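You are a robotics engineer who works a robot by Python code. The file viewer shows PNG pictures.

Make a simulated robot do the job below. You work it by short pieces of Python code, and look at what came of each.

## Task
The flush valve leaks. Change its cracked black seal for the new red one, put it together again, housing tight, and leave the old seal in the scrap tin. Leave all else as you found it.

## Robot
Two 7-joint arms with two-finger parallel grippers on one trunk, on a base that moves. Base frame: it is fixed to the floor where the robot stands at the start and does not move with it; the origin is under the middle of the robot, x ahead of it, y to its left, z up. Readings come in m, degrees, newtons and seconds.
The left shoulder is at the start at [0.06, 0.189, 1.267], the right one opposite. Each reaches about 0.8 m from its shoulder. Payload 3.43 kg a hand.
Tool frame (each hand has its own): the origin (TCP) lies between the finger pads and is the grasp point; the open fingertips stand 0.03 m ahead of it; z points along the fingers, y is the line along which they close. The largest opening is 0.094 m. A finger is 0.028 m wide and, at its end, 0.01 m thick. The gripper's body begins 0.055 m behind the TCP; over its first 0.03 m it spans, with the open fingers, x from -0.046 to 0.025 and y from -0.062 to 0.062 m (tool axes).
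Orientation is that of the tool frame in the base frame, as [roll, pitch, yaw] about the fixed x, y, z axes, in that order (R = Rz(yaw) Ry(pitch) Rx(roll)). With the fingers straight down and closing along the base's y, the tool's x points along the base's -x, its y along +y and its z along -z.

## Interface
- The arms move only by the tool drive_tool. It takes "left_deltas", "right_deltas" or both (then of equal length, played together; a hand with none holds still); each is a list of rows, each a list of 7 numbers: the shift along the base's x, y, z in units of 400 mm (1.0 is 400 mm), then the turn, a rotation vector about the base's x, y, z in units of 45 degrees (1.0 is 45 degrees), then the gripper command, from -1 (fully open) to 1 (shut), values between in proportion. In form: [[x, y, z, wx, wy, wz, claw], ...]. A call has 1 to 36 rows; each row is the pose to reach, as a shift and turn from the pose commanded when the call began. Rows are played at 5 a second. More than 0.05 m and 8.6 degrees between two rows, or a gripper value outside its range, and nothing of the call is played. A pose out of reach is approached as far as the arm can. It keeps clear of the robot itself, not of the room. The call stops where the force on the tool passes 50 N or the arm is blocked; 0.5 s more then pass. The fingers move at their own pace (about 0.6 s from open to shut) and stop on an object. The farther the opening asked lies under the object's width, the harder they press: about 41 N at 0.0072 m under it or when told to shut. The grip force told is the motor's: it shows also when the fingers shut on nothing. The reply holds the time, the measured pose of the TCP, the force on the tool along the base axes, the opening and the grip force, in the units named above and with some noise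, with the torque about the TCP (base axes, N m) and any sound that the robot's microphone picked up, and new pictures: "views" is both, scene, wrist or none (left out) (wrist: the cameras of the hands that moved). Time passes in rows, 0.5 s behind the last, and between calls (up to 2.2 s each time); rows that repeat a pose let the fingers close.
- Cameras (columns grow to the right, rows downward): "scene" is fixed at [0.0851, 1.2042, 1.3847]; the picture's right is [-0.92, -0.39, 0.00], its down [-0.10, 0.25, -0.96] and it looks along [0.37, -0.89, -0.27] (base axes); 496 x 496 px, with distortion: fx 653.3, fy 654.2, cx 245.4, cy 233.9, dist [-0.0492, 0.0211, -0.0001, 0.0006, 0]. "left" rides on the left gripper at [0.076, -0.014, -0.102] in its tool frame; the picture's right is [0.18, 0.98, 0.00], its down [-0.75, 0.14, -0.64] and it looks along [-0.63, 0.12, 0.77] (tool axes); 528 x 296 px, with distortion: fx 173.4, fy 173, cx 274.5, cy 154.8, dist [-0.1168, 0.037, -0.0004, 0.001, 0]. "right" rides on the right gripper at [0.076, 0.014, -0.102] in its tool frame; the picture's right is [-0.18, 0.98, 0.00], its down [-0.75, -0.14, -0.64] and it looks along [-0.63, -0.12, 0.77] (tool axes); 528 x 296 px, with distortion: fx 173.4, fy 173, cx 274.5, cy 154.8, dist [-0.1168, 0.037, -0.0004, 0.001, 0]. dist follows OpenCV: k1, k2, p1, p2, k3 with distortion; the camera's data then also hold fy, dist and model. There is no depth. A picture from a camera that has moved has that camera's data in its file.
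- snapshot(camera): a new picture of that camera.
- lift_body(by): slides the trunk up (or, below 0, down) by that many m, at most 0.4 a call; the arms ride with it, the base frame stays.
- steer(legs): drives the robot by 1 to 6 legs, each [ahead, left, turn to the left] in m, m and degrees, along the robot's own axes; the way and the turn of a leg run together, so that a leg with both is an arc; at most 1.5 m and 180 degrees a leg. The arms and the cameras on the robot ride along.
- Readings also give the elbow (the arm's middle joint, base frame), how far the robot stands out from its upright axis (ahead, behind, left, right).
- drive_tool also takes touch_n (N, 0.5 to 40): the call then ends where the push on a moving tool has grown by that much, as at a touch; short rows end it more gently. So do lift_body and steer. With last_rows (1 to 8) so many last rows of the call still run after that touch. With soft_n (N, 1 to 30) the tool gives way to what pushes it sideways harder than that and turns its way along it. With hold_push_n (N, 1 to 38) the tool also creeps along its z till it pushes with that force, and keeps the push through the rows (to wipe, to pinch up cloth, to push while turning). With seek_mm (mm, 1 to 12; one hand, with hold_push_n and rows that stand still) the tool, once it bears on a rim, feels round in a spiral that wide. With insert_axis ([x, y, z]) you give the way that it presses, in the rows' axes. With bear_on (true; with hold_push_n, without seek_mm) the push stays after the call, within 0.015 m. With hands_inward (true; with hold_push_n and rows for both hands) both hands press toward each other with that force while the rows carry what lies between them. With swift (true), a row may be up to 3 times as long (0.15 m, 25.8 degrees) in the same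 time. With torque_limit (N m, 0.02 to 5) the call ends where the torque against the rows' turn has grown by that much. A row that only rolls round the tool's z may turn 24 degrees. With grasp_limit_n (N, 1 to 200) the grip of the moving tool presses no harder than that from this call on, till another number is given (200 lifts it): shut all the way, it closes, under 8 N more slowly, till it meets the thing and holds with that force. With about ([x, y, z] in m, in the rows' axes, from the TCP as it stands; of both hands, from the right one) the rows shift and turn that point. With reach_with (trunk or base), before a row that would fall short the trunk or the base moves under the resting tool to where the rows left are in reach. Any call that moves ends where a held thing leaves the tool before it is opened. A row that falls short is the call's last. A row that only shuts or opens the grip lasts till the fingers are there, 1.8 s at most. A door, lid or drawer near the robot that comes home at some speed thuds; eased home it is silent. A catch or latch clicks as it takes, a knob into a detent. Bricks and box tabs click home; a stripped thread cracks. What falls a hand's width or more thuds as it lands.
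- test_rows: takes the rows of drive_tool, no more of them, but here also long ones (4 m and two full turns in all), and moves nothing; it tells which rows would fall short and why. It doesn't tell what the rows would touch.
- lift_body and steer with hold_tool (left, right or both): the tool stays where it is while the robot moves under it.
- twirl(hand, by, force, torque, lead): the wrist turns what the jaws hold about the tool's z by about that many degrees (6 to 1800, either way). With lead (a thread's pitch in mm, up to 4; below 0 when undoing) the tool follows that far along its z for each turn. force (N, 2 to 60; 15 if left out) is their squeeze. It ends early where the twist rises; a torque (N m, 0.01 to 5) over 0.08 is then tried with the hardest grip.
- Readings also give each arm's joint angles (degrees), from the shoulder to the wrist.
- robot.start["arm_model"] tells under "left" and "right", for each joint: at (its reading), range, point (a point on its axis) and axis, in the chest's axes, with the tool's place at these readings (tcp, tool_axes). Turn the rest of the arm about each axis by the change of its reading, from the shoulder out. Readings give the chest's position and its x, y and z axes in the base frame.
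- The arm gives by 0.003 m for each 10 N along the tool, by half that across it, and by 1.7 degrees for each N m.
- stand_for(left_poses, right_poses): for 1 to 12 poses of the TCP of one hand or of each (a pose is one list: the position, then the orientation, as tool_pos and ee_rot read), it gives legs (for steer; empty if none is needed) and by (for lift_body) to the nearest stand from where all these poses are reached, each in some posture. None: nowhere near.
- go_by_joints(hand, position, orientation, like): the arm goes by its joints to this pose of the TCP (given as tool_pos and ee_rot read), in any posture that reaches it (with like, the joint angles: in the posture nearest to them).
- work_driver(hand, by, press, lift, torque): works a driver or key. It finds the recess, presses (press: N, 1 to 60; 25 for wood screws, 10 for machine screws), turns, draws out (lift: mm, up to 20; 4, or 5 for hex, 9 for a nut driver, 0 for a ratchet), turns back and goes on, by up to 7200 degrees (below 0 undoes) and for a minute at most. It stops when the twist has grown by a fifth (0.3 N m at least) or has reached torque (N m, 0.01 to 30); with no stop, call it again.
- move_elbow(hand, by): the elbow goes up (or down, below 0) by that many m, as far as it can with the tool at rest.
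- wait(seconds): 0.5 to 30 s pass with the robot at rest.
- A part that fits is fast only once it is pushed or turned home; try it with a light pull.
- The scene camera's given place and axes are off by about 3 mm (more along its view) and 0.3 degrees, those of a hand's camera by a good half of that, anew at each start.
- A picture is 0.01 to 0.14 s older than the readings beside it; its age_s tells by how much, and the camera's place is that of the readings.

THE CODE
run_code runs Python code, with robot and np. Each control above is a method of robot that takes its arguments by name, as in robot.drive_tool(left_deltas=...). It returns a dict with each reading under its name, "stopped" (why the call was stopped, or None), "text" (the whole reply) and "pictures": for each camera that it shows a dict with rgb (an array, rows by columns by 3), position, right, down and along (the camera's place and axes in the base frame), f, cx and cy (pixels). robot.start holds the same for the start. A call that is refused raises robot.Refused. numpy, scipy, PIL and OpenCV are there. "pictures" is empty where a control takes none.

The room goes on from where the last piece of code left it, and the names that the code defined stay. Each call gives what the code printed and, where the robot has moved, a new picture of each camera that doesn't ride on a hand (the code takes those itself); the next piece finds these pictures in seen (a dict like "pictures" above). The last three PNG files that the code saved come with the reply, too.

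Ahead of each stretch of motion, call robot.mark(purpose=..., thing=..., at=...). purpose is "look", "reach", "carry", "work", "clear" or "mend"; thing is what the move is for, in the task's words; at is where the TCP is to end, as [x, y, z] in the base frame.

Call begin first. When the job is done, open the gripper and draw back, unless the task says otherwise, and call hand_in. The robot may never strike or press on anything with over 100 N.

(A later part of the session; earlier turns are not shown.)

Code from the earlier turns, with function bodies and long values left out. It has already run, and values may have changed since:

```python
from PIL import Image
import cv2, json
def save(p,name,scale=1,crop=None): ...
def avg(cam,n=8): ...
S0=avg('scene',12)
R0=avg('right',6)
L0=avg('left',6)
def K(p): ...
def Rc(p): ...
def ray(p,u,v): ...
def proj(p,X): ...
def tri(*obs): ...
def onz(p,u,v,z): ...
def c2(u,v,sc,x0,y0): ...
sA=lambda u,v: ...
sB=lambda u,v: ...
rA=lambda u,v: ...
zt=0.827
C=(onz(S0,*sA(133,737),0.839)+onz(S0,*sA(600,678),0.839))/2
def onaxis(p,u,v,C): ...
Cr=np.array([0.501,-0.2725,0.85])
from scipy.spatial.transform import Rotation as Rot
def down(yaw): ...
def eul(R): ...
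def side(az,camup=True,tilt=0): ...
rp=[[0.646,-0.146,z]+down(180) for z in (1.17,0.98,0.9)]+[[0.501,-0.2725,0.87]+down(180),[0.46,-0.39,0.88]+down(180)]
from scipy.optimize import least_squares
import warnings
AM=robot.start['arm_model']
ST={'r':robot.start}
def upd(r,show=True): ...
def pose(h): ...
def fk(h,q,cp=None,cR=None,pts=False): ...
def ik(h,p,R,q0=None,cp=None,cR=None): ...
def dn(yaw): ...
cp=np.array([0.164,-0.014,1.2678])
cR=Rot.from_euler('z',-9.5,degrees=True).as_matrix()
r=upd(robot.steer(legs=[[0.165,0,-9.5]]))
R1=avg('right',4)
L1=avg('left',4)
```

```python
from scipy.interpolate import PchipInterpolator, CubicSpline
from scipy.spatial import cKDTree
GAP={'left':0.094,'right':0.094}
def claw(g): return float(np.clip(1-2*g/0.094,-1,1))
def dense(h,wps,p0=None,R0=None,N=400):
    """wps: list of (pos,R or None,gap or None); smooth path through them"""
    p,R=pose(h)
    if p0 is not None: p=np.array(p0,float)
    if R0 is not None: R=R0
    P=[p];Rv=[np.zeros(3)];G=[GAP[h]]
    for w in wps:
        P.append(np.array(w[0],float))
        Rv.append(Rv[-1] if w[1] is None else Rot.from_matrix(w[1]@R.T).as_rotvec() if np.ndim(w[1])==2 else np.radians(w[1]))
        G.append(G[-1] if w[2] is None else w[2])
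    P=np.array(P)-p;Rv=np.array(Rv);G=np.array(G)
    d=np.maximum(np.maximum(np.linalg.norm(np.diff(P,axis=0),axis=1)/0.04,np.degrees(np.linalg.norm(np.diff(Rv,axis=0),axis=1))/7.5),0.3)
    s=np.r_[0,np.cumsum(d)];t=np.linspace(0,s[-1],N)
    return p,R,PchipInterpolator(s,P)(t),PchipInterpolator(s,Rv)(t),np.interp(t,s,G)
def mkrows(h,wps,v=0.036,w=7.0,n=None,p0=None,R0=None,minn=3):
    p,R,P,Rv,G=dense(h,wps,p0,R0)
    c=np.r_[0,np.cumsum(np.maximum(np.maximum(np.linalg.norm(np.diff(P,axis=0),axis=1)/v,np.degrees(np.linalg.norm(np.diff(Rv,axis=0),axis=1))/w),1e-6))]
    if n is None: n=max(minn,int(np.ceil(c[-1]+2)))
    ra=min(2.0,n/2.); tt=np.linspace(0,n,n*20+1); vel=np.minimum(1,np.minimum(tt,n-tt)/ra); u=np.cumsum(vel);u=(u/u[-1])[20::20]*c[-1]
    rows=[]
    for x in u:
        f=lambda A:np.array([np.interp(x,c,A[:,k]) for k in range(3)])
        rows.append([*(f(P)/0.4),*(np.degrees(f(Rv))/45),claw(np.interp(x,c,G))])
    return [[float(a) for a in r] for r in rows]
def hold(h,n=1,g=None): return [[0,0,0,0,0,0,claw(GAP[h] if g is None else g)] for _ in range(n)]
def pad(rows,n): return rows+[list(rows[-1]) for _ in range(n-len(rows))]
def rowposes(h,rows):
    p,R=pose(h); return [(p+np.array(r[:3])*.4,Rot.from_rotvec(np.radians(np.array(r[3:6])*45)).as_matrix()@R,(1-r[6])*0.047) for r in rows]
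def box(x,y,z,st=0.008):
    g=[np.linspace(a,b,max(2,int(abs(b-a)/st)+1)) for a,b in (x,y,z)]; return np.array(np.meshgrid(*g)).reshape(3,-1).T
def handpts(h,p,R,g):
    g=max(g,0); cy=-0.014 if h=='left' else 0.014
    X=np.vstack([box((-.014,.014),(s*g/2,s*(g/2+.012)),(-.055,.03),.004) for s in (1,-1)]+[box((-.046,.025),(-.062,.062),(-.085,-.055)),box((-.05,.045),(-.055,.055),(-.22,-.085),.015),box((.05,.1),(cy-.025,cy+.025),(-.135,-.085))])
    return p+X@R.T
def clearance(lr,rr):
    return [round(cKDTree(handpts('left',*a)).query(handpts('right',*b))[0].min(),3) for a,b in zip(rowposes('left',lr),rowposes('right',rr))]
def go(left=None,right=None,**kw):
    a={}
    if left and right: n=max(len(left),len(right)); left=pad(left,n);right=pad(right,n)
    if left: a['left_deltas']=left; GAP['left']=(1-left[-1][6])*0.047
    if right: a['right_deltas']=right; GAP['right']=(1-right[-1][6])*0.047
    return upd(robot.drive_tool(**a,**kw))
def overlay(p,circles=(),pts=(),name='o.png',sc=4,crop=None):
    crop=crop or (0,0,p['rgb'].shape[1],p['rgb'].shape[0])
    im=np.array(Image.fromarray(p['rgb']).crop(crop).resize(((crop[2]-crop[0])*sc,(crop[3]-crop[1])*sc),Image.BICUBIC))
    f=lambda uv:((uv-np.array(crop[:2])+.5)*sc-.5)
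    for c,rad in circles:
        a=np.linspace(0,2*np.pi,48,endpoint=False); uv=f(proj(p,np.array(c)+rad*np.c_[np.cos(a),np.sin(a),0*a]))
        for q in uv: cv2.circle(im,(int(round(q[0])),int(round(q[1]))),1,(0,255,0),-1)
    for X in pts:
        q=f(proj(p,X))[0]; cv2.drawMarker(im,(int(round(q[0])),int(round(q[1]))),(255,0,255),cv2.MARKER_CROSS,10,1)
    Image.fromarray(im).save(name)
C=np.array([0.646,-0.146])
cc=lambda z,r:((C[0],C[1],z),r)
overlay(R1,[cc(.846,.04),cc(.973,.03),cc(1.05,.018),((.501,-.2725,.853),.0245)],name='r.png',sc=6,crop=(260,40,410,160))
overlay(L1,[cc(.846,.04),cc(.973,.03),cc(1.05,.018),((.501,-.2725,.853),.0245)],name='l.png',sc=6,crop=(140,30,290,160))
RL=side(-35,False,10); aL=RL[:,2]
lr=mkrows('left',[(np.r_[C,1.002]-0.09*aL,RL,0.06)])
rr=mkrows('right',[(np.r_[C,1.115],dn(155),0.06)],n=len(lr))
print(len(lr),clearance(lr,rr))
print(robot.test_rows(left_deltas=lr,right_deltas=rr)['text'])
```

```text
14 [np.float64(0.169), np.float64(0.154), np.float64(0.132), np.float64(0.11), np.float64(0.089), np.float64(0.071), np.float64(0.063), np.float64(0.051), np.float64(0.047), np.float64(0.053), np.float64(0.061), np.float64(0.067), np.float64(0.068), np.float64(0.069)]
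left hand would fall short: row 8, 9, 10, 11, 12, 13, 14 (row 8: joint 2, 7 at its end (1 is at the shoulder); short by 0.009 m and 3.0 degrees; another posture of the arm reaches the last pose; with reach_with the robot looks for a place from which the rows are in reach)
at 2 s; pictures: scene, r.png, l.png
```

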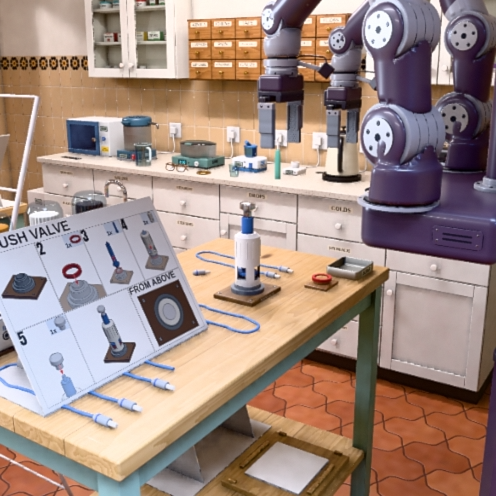

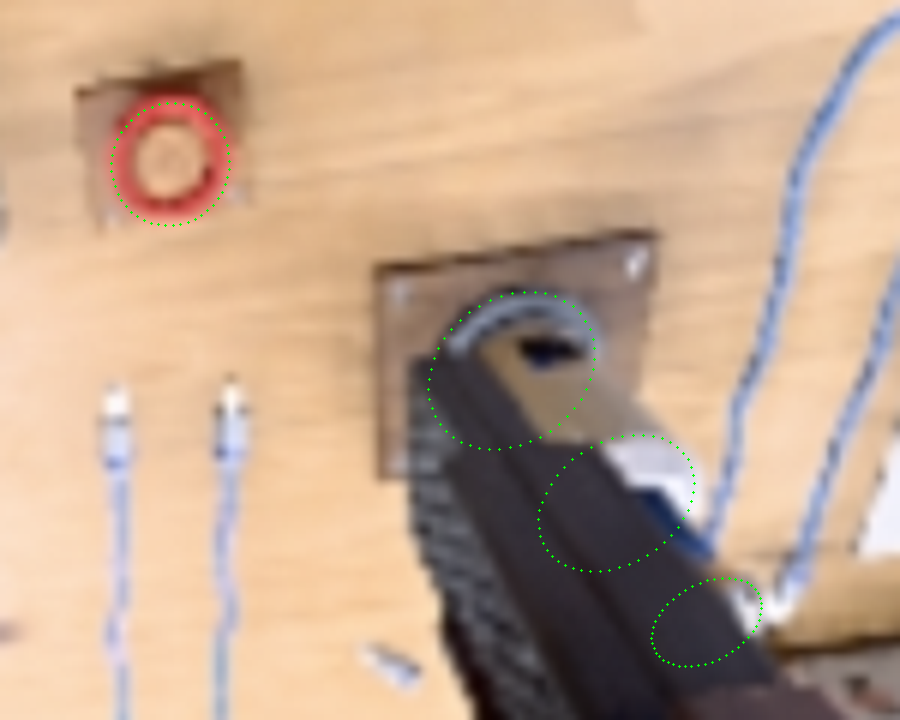

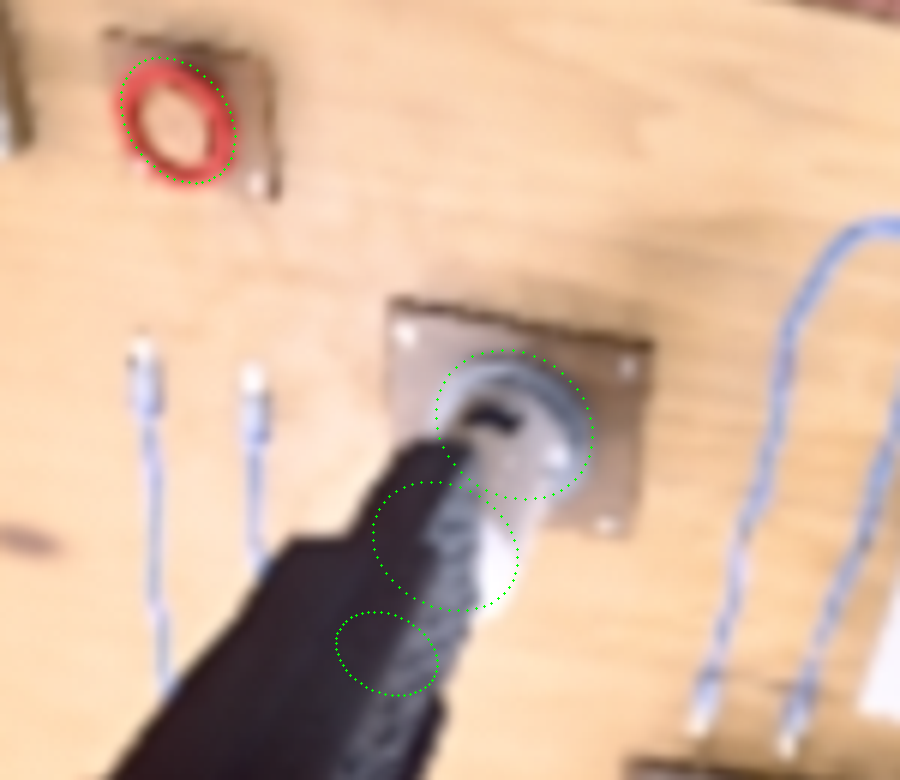

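```python
shL=fk('left',ST['r']['left_joint angles'],pts=True)[2][1]
AZ=np.degrees(np.arctan2(*(C-shL[:2])[::-1])); print(shL,AZ)
uL=np.array([np.cos(np.radians(AZ)),np.sin(np.radians(AZ)),0])
def lp(d,z): return np.r_[C,z]-d*uL
RL=side(AZ,False,10); aL=RL[:,2]
lr=mkrows('left',[(lp(0.16,1.19),side(AZ,False,68),0.085),(lp(0.13,1.08),side(AZ,False,35),0.07),(np.r_[C,1.002]-0.085*aL,RL,0.06)])
rr=mkrows('right',[(np.r_[C,1.115],dn(150),0.06)],n=len(lr))
print(len(lr),np.array(clearance(lr,rr)))
print(robot.test_rows(left_deltas=lr,right_deltas=rr)['text'])
q=None
for p,R,g in rowposes('left',lr):
    q,e=ik('left',p,R,q);print(p,q,e)
```

```text
[0.2566 0.163  1.2676] -38.43732328193775
16 [0.168 0.15  0.126 0.102 0.083 0.069 0.061 0.049 0.047 0.056 0.072 0.075
 0.074 0.069 0.068 0.068]
every row is in reach
[ 0.5164 -0.002   1.246 ] [-23.    5.2   0.9 119.3  -0.2  54.2  21.3] 0.0
[ 0.5165 -0.0087  1.2423] [-24.1   4.8   1.4 120.2  -0.5  51.3  17.7] 0.0
[ 0.5169 -0.0173  1.2357] [-25.5   4.1   2.2 121.7  -0.7  46.6  13. ] 0.0
[ 0.5175 -0.0258  1.2268] [-26.6   3.4   3.5 123.8  -0.8  40.6   8.2] 0.0
[ 0.5184 -0.0343  1.2151] [-27.6   2.6   5.3 126.4  -0.6  32.7   3.7] 0.0
[ 0.5198 -0.0428  1.1991] [-28.4   1.8   8.  129.7  -0.   21.6   0.3] 0.0
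[ 0.522  -0.0496  1.1793] [-29.2   1.4  12.1 133.4  -1.1   7.4   1.3] 0.0
[ 0.5257 -0.0536  1.1561] [-29.4   2.7  17.5 136.1   1.8  -8.7  -1.4] 0.0
[ 0.5305 -0.0566  1.132 ] [-29.3   5.6  24.2 136.7   0.6 -25.8  -0.3] 0.0
[ 0.536  -0.0597  1.1083] [-29.1  10.1  31.8 134.8   0.3 -42.8  -0. ] 0.0
[ 0.5421 -0.0636  1.0863] [-28.9  15.7  39.3 130.5   0.  -58.5  -0. ] 0.0
[ 0.5493 -0.0692  1.0668] [-28.8  22.1  45.7 124.3  -0.  -72.   -0. ] 0.0
[ 0.5584 -0.0765  1.0487] [-28.8  29.3  50.4 116.6  -0.  -82.9  -0. ] 0.0
[ 0.569  -0.0849  1.0319] [-28.8  37.1  53.2 107.9  -0.  -91.6  -0. ] 0.0
[ 0.5776 -0.0917  1.0203] [-28.8  42.9  54.2 101.2  -0.  -96.8  -0. ] 0.0
[ 0.5804 -0.094   1.0168] [-28.8  44.8  54.4  99.   -0.  -98.2  -0. ] 0.0
at 2 s; pictures: scene
```

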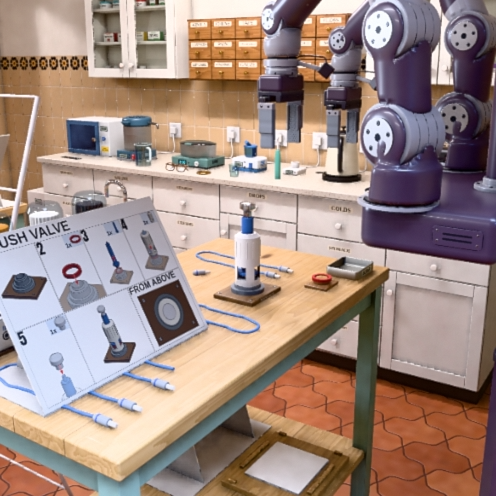

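```python
robot.mark(purpose='reach',thing='knob and tube of the flush valve',at=[0.646,-0.146,1.115])
r=go(lr,rr)
R2=avg('right',4);L2=avg('left',4)
circ=[cc(.846,.04),cc(.973,.03),cc(.983,.0135),cc(1.019,.0135),cc(1.037,.018),cc(1.05,.018)]
overlay(R2,circ,name='r.png',sc=5,crop=(180,0,380,180))
overlay(L2,circ,name='l.png',sc=5,crop=(170,0,370,180))
```

```text
left [0.5759, -0.0913, 1.0188] [-179.8, 79.9, 141.6] F [-0.2, -0.5, -1.0] T [0.0, -0.01, -0.01] gap 0.0601 0.1 q [-28.7, 38.9, 61.5, 96.1, -0.4, -96.7, -0.1]
right [0.6442, -0.1461, 1.1157] [-179.7, -0.1, 150.0] F [-0.5, 0.7, -0.2] T [-0.01, -0.01, 0.0] gap 0.06 0.0 q [-17.8, 36.5, 8.4, 87.5, -0.2, 47.6, 38.2]
time: 6.5 | left joints allow a turn about the tool's z of: [170.0, -170.0] | right joints allow a turn about the tool's z of: [130.0, -210.0] | chest position: [0.1655, -0.0135, 1.2623] | stopped: None
at 7 s; pictures: scene, r.png, l.png
```

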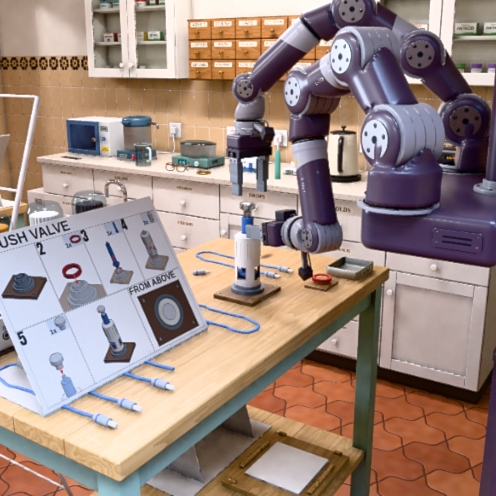

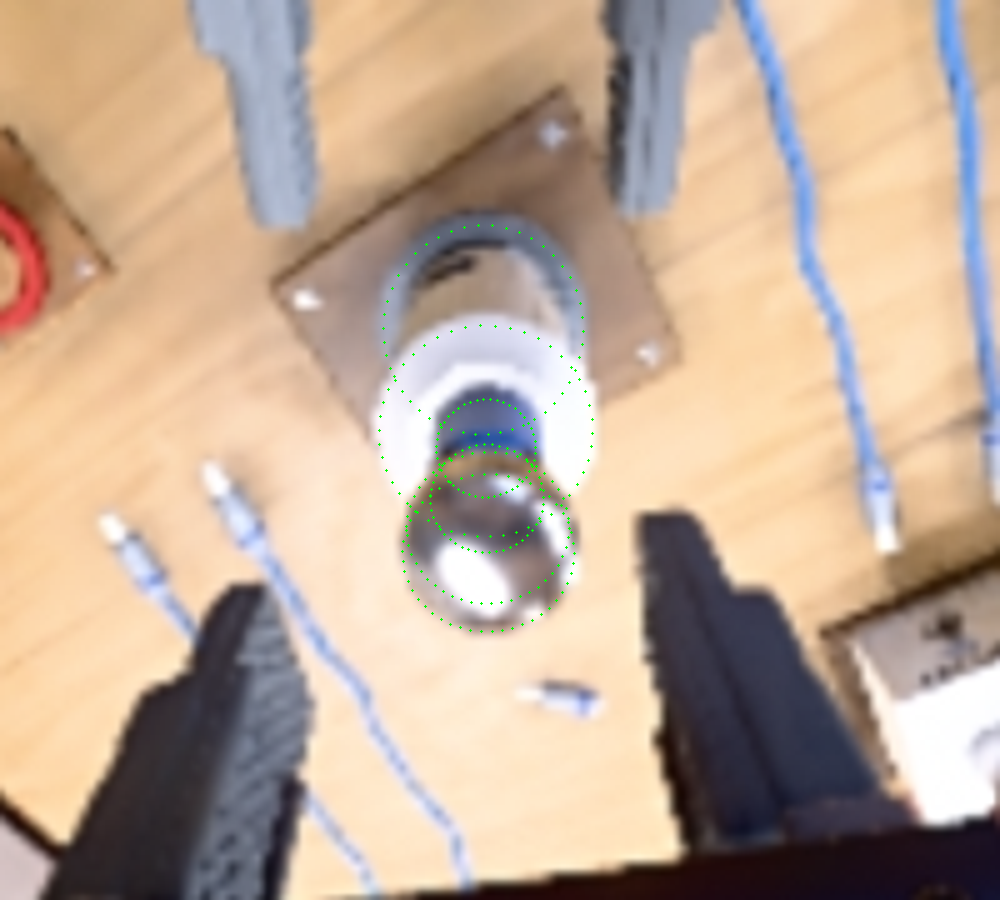

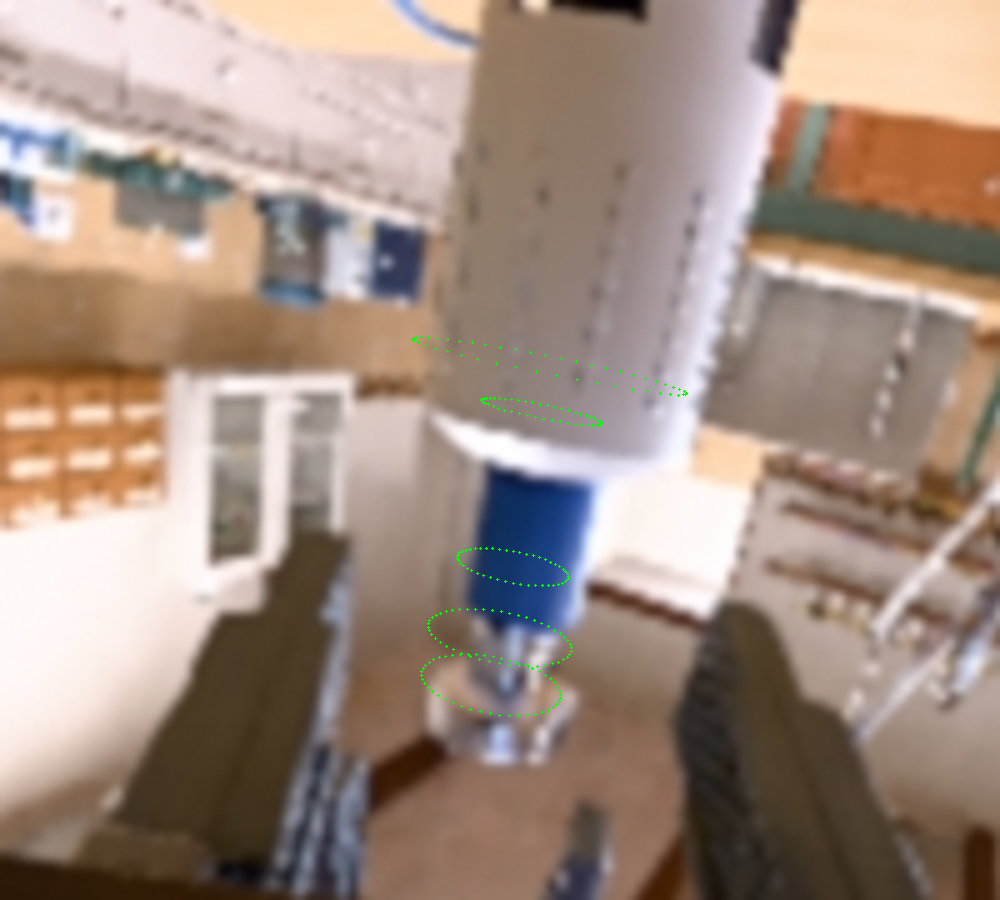

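```python
S2=avg('scene',8)
for k in ('position','right','down','along'): print(k,L2[k],R2[k])
pl,Rl=pose('left');pr,Rr=pose('right')
print(pl+Rl@np.array([.076,-.014,-.102]), pr+Rr@np.array([.076,.014,-.102]))
tips=lambda p,R,g:[p+R@np.array([sx*.014,sy*g/2,.03]) for sx in (1,-1) for sy in (1,-1)]
overlay(S2,circ,tips(pl,Rl,.06)+tips(pr,Rr,.06),name='s.png',sc=7,crop=(200,160,340,310))
overlay(R2,[],tips(pl,Rl,.06)+tips(pr,Rr,.06),name='r.png',sc=5,crop=(180,0,380,180))
L2b=avg('left',4);print(L2b['position'])
overlay(L2b,circ,tips(pl,Rl,.06)+tips(pr,Rr,.06),name='l.png',sc=5,crop=(170,0,370,190))
```

```text
position [ 0.4783 -0.0305  0.9608] [ 0.5835 -0.0956  1.2181]
right [ 0.5886  0.7878 -0.1816] [ 0.6507  0.7594 -0.0025]
down [-0.3042  0.4239  0.853 ] [ 0.5842 -0.4984  0.6406]
along [ 0.749  -0.4468  0.4892] [ 0.4852 -0.4183 -0.7679]
[ 0.4782 -0.0313  0.9619] [ 0.5858 -0.0956  1.2178]
[ 0.4783 -0.0305  0.9608]
at 7 s; pictures: s.png, r.png, l.png
```

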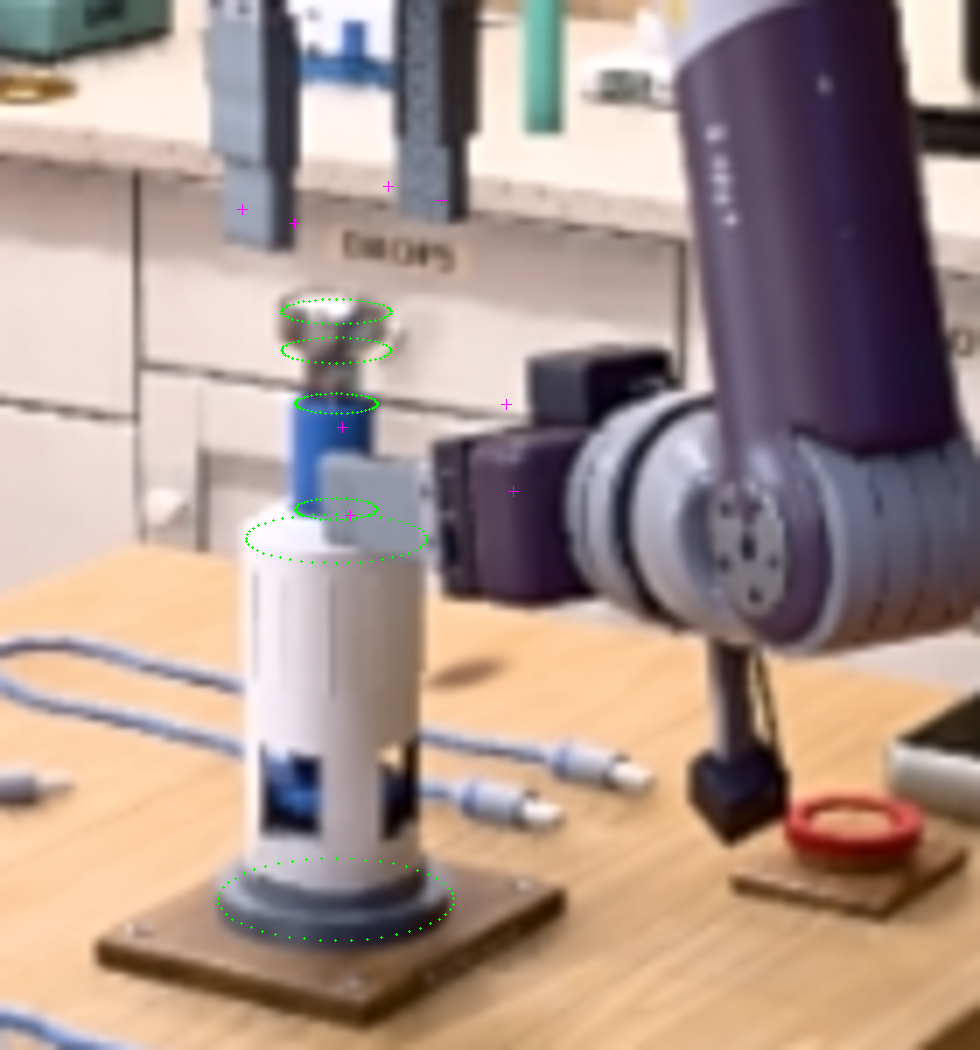

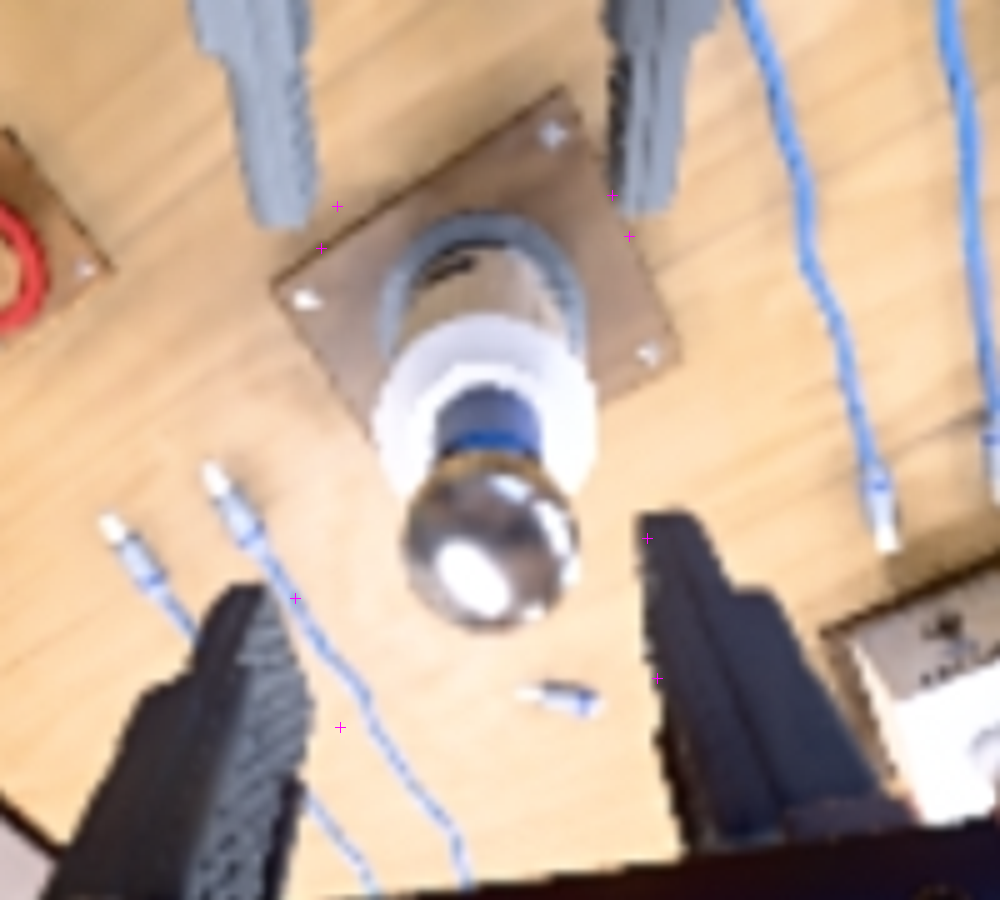

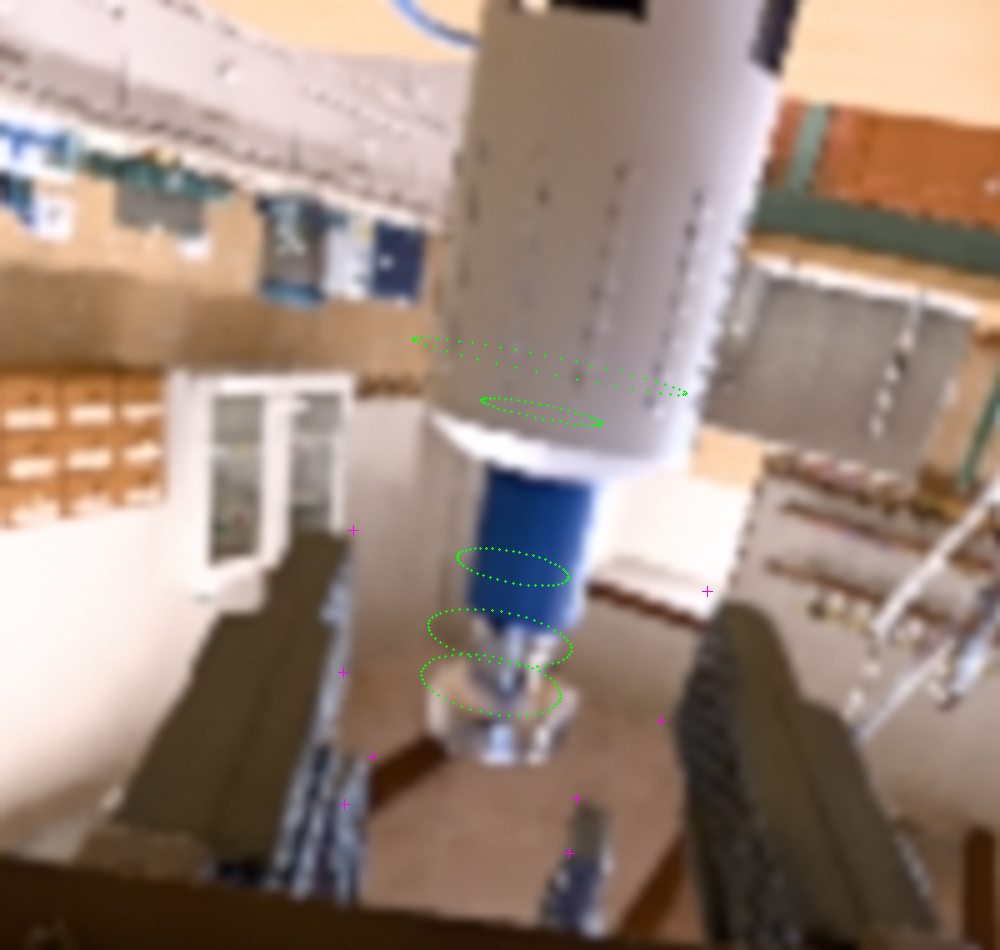

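```python
save(R2,'r.png',3)
save(R1,'r1.png',6,(200,30,380,170))
save(L1,'l1.png',6,(120,20,300,170))
```

```text
at 7 s; pictures: r.png, r1.png, l1.png
```

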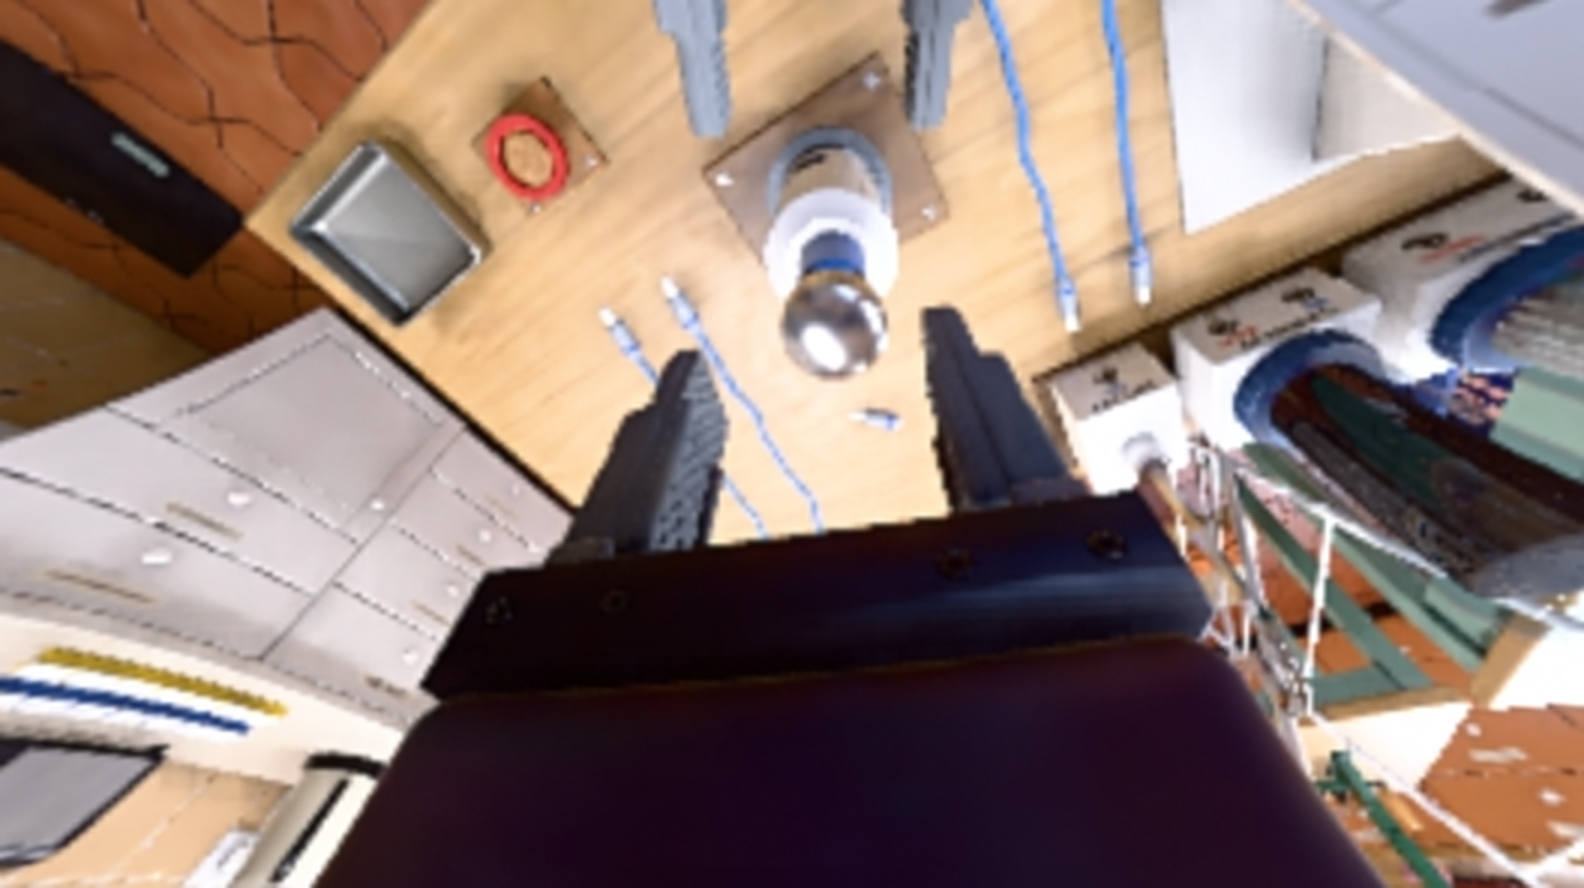

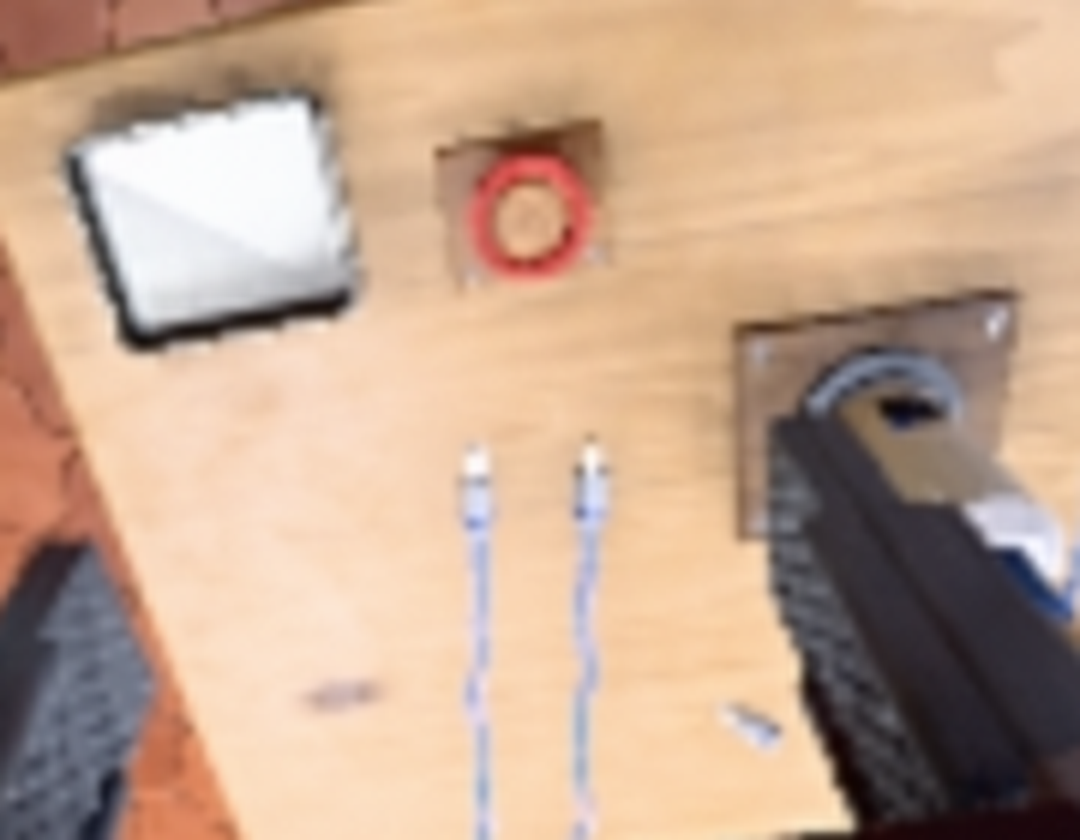

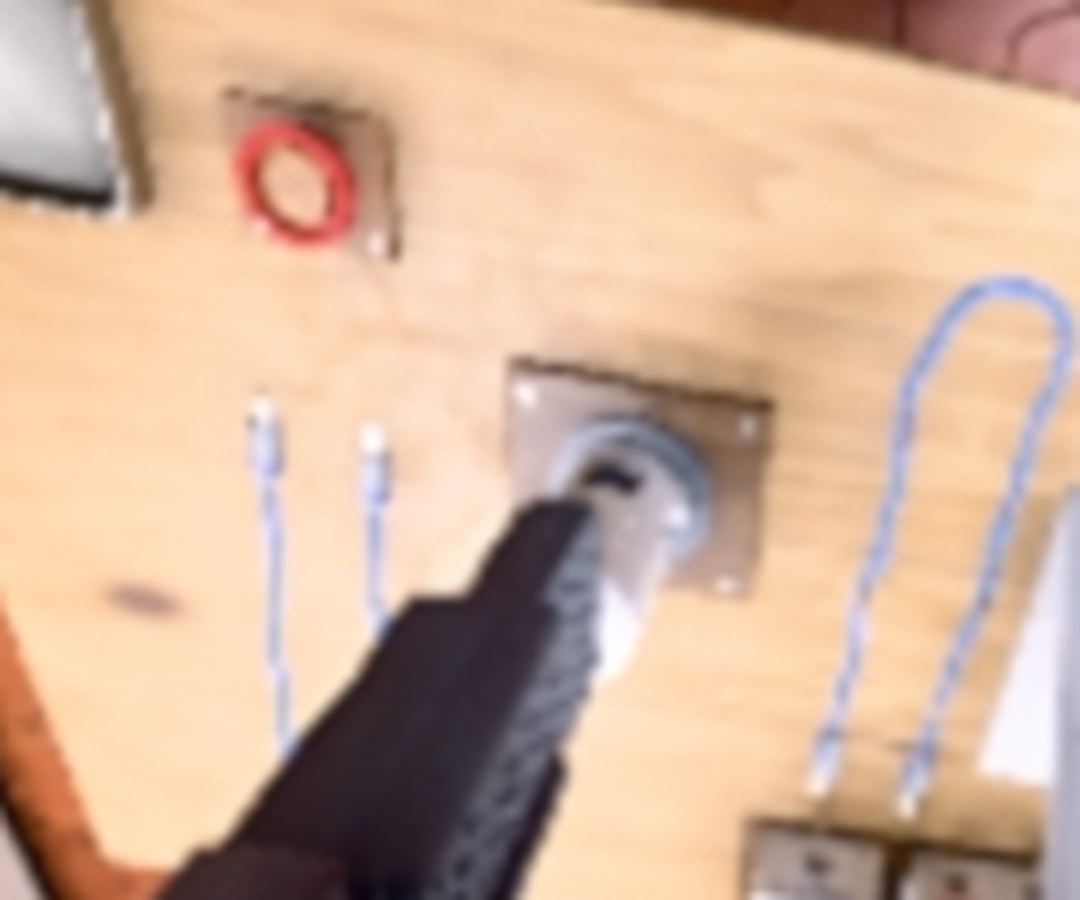

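```python
def mount(h):
    s=1 if h=='right' else -1; t=np.array([.076,s*.014,-.102]); a=np.arctan2(t[1],t[0]); e=np.array([np.cos(a),np.sin(a),0]); ti=np.arctan2(np.hypot(t[0],t[1]),0.0925)
    ti=np.radians(39.9); al=-e*np.sin(ti)+np.array([0,0,np.cos(ti)]); ri=np.array([-e[1],e[0],0]); return t,np.array([ri,np.cross(al,ri),al])
def toolof(p,h):
    t,M=mount(h); U,_,V=np.linalg.svd(Rc(p).T@M); R=U@V; return p['position']-R@t,R
print(toolof(R0,'right')[0],eul(toolof(R0,'right')[1]),toolof(L0,'left')[0],eul(toolof(L0,'left')[1]))
print(toolof(R2,'right')[0],eul(toolof(R2,'right')[1]),toolof(L2,'left')[0],eul(toolof(L2,'left')[1]))
def corr(p,x):
    q=dict(p); R=Rc(p); q['position']=p['position']+R.T@x[:3]; R=Rot.from_rotvec(x[3:6]).as_matrix()@R; q['right'],q['down'],q['along']=R; return q
r2=lambda u,v:c2(u,v,5,180,0); l2=lambda u,v:c2(u,v,5,170,0); r1=lambda u,v:c2(u,v,6,200,30); l1=lambda u,v:c2(u,v,6,120,20); s2=lambda u,v:c2(u,v,7,200,160); f3=lambda u,v:c2(u,v,3,0,0)
OBS=[('A',R2,'right',r2(303,299),.4),('B',R2,'right',r2(552,132),.4),('D',R2,'right',r2(651,352),.4),('hs',R2,'right',r2(485.5,424),.5),('kn',R2,'right',r2(490.5,544.5),.5),('red',R2,'right',f3(527,157),.5),
('A',R1,'right',r1(762,350),.5),('B',R1,'right',r1(994,320),.5),('red',R1,'right',r1(531,216),.3),('knot',R1,'right',r1(342,695),.5),
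('A',L1,'left',l1(525,392),.5),('B',L1,'left',l1(748,426),.5),('D',L1,'left',l1(726,584),.5),('red',L1,'left',l1(296,182),.3),('knot',L1,'left',l1(143,600),.5),
('red',R0,'right',rA(397,181),.3),('knot',R0,'right',rA(230,451),.5),('red',L0,'left',c2(463,315,5,60,30),.3),('knot',L0,'left',c2(314,545,5,60,30),.5),
('hs',L2,'left',l2(560,436),.6),('tt',L2,'left',l2(524,618),.8),('kn',L2,'left',l2(501,717),.8),
('A',S0,'scene',sA(556,675),.3),('B',S0,'scene',sA(388,772),.3),('D',S0,'scene',sA(172,719),.3),('hs',S0,'scene',sA(368,328),.3),('tt',S0,'scene',sA(368,194),.4),('kn',S0,'scene',sA(368,112),.4),('red',S0,'scene',sB(293,263),.4),('knot',S0,'scene',sA(497,464),.4)]
TR2=toolof(R2,'right');TL2=toolof(L2,'left')
TIPS=[(TR2,1,-1,.06,R2,'right',r2(265,585),.7),(TR2,1,1,.06,R2,'right',r2(640,513),.7),(TL2,1,-1,.06,L2,'left',l2(350,537),.7),(TL2,1,1,.06,L2,'left',l2(724,603),.7),
(TR2,1,1,.06,S2,'scene',s2(295,247),.5),(TR2,1,-1,.06,S2,'scene',s2(447,222),.5),(TR2,-1,-1,.06,S2,'scene',s2(400,210),.5),(TL2,-1,1,.06,S2,'scene',s2(343,453),.8),(TL2,1,1,.06,S2,'scene',s2(351,536),.8),
(TL2,-1,-1,.06,R2,'right',r2(311,226),.8),(TL2,-1,1,.06,R2,'right',r2(622,213),.8),(TR2,1,-1,.06,L2,'left',l2(365,760),1),(TR2,1,1,.06,L2,'left',l2(580,803),1)]
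def unpack(x):
    cal={'scene':x[0:6],'left':x[6:12],'right':x[12:18]}
    c=x[18:20]; P={'hs':np.r_[c,x[20]],'tt':np.r_[c,x[21]],'kn':np.r_[c,x[22]],'red':x[23:26],'knot':x[26:29]}
    P['A']=np.r_[c+x[29:31],x[33]];P['D']=np.r_[c-x[29:31],x[33]];P['B']=np.r_[c+x[31:33],x[33]]
    return cal,P,x[34:37]
def res(x):
    cal,P,g=unpack(x); o=[]
    for n,p,h,uv,s in OBS: o+=list((proj(corr(p,cal[h]),P[n])[0]-uv)/s)
    for T,sx,sy,gp,p,h,uv,s in TIPS: o+=list((proj(corr(p,cal[h]),T[0]+T[1]@np.array([sx*g[0],sy*(gp/2+g[1]),g[2]]))[0]-uv)/s)
    o+=list(cal['scene']/np.r_[.003,.003,.006,[.0052]*3])
    for h in ('left','right'): o+=list(cal[h]/np.r_[[.0018]*3,[.0031]*3])
    o+=list((g-[.014,0,.03])/[.001,.002,.001]); return np.array(o)
x0=np.r_[np.zeros(18),.646,-.146,.98,1.025,1.05,.501,-.2725,.853,.72,-.457,.827,-.05,-.048,-.035,.058,.84,.014,0,.03]
sol=least_squares(res,x0,x_scale=1e-3); CAL,P,g=unpack(sol.x); sd=np.sqrt(np.diag(np.linalg.inv(sol.jac.T@sol.jac)))
print(CAL,P,g,sd[18:26],sep='\n'); print(np.round(sol.fun,1))
```

```text
[ 0.344  -0.2286  1.2141] [np.float64(179.90777049086665), np.float64(0.00017270697372585113), np.float64(179.8733074531615)] [0.3419 0.0744 1.247 ] [np.float64(179.93879386420335), np.float64(-0.008282037497060427), np.float64(-179.7750806742739)]
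[ 0.6419 -0.146   1.116 ] [np.float64(-179.86944090987723), np.float64(-0.08933549440390356), np.float64(149.84615020456442)] [ 0.5759 -0.0902  1.0181] [np.float64(-178.93775689797522), np.float64(80.10006349041191), np.float64(142.46761698897967)]
{'scene': array([-0.0025, -0.0019,  0.0036, -0.0051, -0.0015, -0.0007]), 'left': array([-0.0024,  0.0014, -0.0054,  0.0045, -0.0068, -0.0012]), 'right': array([ 0.0017,  0.0038, -0.0011,  0.0037, -0.0052, -0.0032])}
{'hs': array([ 0.6459, -0.1419,  0.9858]), 'tt': array([ 0.6459, -0.1419,  1.0306]), 'kn': array([ 0.6459, -0.1419,  1.0585]), 'red': array([ 0.5007, -0.2683,  0.8625]), 'knot': array([ 0.715 , -0.4473,  0.8415]), 'A': array([ 0.5941, -0.1869,  0.8549]), 'D': array([ 0.6978, -0.0968,  0.8549]), 'B': array([ 0.6132, -0.0816,  0.8549])}
[0.0109 0.0021 0.0309]
[0.0004 0.0004 0.0006 0.0008 0.0008 0.0007 0.0007 0.0011]
[ 1.2 -1.2 -0.3  0.4 -0.1 -0.9 -0.   1.4 -0.1 -0.8 -0.5  0.1  0.2  1.4
  1.3  0.4 -0.6 -0.7  0.1  0.4  1.6 -1.3  1.   0.   3.  -0.8  1.4 -0.5
  0.8  0.2  0.6  0.5 -0.1  0.6 -1.9  1.7 -0.2 -0.1 -1.  -3.1 -0.8 -1.7
  0.2 -1.6  0.8  0.1  0.6 -1.1 -0.3  0.2 -0.4 -2.6 -0.3 -1.4 -0.3 -1.9
  0.3  1.2  0.7  0.3  0.8 -0.9 -0.8  1.3  2.6  0.3 -1.5 -1.2 -1.5  1.8
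 -0.   1.8  1.7  2.2 -1.3  2.9 -1.6  0.3 -1.6  0.1  0.8  0.  -4.8  5.6
 -0.9  7.2 -0.8 -0.6  0.6 -1.  -0.3 -0.1 -1.3  0.8 -3.   1.5 -2.2 -0.4
  0.9  2.1 -0.6  1.2 -1.7 -1.  -3.1  1.   0.9]
at 7 s; pictures: none, as the robot has not moved
```

```python
PICS=[R0,R1,R2,L0,L1,L2]
def pidx(p):
    for i,q in enumerate(PICS):
        if q is p: return i
def res2(x):
    cal,P,g=unpack(x); o=[]; N=x[37:].reshape(-1,6)
    def cp_(p,h):
        i=pidx(p); return corr(p,cal[h]+(N[i] if i is not None else 0))
    for n,p,h,uv,s in OBS: o+=list((proj(cp_(p,h),P[n])[0]-uv)/s)
    for k,(T,sx,sy,gp,p,h,uv,s) in enumerate(TIPS):
        o+=list((proj(corr(p,cal[h]),T[0]+T[1]@np.array([sx*g[0],sy*(gp/2+g[1]),g[2]]))[0]-uv)/(s*(1 if k<4 else 1.5 if k<9 else 3)))
    o+=list(cal['scene']/np.r_[.003,.003,.006,[.0052]*3])
    for h in ('left','right'): o+=list(cal[h]/np.r_[[.0018]*3,[.0031]*3])
    o+=list((N/np.r_[[.001]*3,[.0017]*3]).ravel())
    o+=list((g-[.014,0,.03])/[.002,.002,.001]); return np.array(o)
sol=least_squares(res2,np.r_[x0,np.zeros(36)],x_scale=1e-3,loss='soft_l1',f_scale=1.5); CAL,P,g=unpack(sol.x); sd=np.sqrt(np.diag(np.linalg.inv(sol.jac.T@sol.jac)))
print(CAL,P,g,sd[18:26],sep='\n'); print(np.round(sol.fun[:86],1))
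print(robot.start['right_tool_pos'],ST['r']['text'])
```

```text
{'scene': array([-0.0009, -0.0017, -0.0007, -0.0042, -0.0007,  0.0002]), 'left': array([-0.0009, -0.0005, -0.0015,  0.0011, -0.0027,  0.0029]), 'right': array([ 0.0013,  0.0023,  0.0001,  0.0036, -0.0048, -0.0032])}
{'hs': array([ 0.6457, -0.1425,  0.9829]), 'tt': array([ 0.6457, -0.1425,  1.0277]), 'kn': array([ 0.6457, -0.1425,  1.0555]), 'red': array([ 0.5004, -0.268 ,  0.8612]), 'knot': array([ 0.7148, -0.447 ,  0.8399]), 'A': array([ 0.5938, -0.1876,  0.8526]), 'D': array([ 0.6976, -0.0974,  0.8526]), 'B': array([ 0.6126, -0.0816,  0.8526])}
[0.0128 0.0018 0.0299]
[0.0009 0.001  0.0013 0.0012 0.0012 0.001  0.0011 0.0016]
[ 1.2 -0.5 -0.   0.2 -0.2 -0.3 -0.2  1.8 -0.3 -0.6 -0.3  0.1 -0.4  1.4
  1.   0.  -0.2 -0.7  0.2  0.4  0.4 -0.9  0.3  0.5  1.9  0.1 -0.2 -0.1
 -0.1  0.6  0.5  0.1 -0.2  0.4 -0.6  1.   0.6 -0.7 -0.3 -1.9 -0.5  0.
  0.3  0.4  0.5  0.3  0.5 -0.7 -0.1  0.2 -0.3 -1.  -0.2  0.1 -0.1 -0.2
 -0.5  0.9  0.5  0.1 -0.  -1.  -0.1  1.   0.4  0.3 -0.3 -0.4 -0.4  0.
  0.3  0.1  0.1  0.1 -0.8  0.7 -0.9  0.4 -0.6  0.1  0.6  0.1 -2.   3.
 -0.5  3.6]
[0.3441, -0.2265, 1.2152] time: 6.5
left_tool_pos: [0.5759, -0.0913, 1.0188]
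left_ee_rot: [-179.8, 79.9, 141.6]
left_wrist_force: [-0.2, -0.5, -1.0]
left_ft_torque: [0.0, -0.01, -0.01]
left_finger_gap: 0.0601
left_grip_force: 0.1
left_joint angles: [-28.7, 38.9, 61.5, 96.1, -0.4, -96.7, -0.1]
left_elbow: [0.451, 0.0087, 1.3251]
right_tool_pos: [0.6442, -0.1461, 1.1157]
right_ee_rot: [-179.7, -0.1, 150.0]
right_wrist_force: [-0.5, 0.7, -0.2]
right_ft_torque: [-0.01, -0.01, 0.0]
right_finger_gap: 0.06
right_grip_force: 0.0
right_joint angles: [-17.8, 36.5, 8.4, 87.5, -0.2, 47.6, 38.2]
right_elbow: [0.4213, -0.1785, 1.478]
left joints allow a turn about the tool's z of: [170.0, -170.0]
right joints allow a turn about the tool's z of: [130.0, -210.0]
trunk travel left (down, up): [-0.839, 0.151]
robot x, y, heading: [0.1621, -0.0156, -9.4]
stands out: [0.545, 0.262, 0.278, 0.271]
chest position: [0.1655, -0.0135, 1.2623]
chest axes: [[0.986, -0.1667, -0.0018], [0.1667, 0.986, 0.0001], [0.0018, -0.0004, 1.0]]
at 7 s; pictures: none, as the robot has not moved
```

```python
C=np.array([0.6457,-0.1425])
def cal(p,h): return corr(p,CAL[h])
pLt=np.r_[C,1.013]-0.012*aL
pRk=np.r_[C,1.072]
lr=mkrows('left',[(pLt,RL,0.048)],v=0.02)
rr=mkrows('right',[(np.r_[C,1.095],dn(150),0.056),(pRk,dn(150),0.054)],n=len(lr))
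print(len(lr),np.array(clearance(lr,rr)))
robot.mark(purpose='reach',thing='knob and tube of the flush valve',at=list(pRk))
r=go(lr,rr)
print(pLt,pRk)
R3=avg('right',4);L3=avg('left',4);S3=avg('scene',6)
print(toolof(R3,'right')[0],toolof(L3,'left')[0])
circ=[cc(.858,.04),cc(.983,.03),cc(.993,.0135),cc(1.028,.0135),cc(1.048,.018),cc(1.061,.018)]
overlay(cal(R3,'right'),circ,name='r.png',sc=5,crop=(180,20,380,200))
overlay(cal(L3,'left'),circ,name='l.png',sc=5,crop=(170,20,370,200))
overlay(cal(S3,'scene'),circ,name='s.png',sc=7,crop=(200,160,340,310))
```

```text
6 [0.063 0.051 0.037 0.024 0.014 0.011]
left [0.6394, -0.1366, 1.015] [-179.4, 80.3, 142.0] F [0.8, 0.6, -0.5] T [-0.03, 0.01, -0.03] gap 0.048 0.0 q [-28.2, 44.3, 53.0, 85.9, -0.8, -83.5, 0.0]
right [0.6439, -0.1428, 1.0719] [179.9, -0.1, 150.1] F [-0.4, 0.3, 0.2] T [-0.03, 0.02, -0.02] gap 0.0546 0.1 q [-18.0, 40.3, 10.9, 86.9, 0.1, 41.7, 38.3]
time: 8.3 | left joints allow a turn about the tool's z of: [170.0, -170.0] | right joints allow a turn about the tool's z of: [130.0, -210.0] | chest position: [0.1655, -0.0137, 1.2623] | stopped: None
[ 0.6364 -0.1352  1.0151] [ 0.6457 -0.1425  1.072 ]
[ 0.643  -0.1433  1.0722] [ 0.6388 -0.1353  1.0144]
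at 8 s; pictures: scene, r.png, l.png, s.png
```

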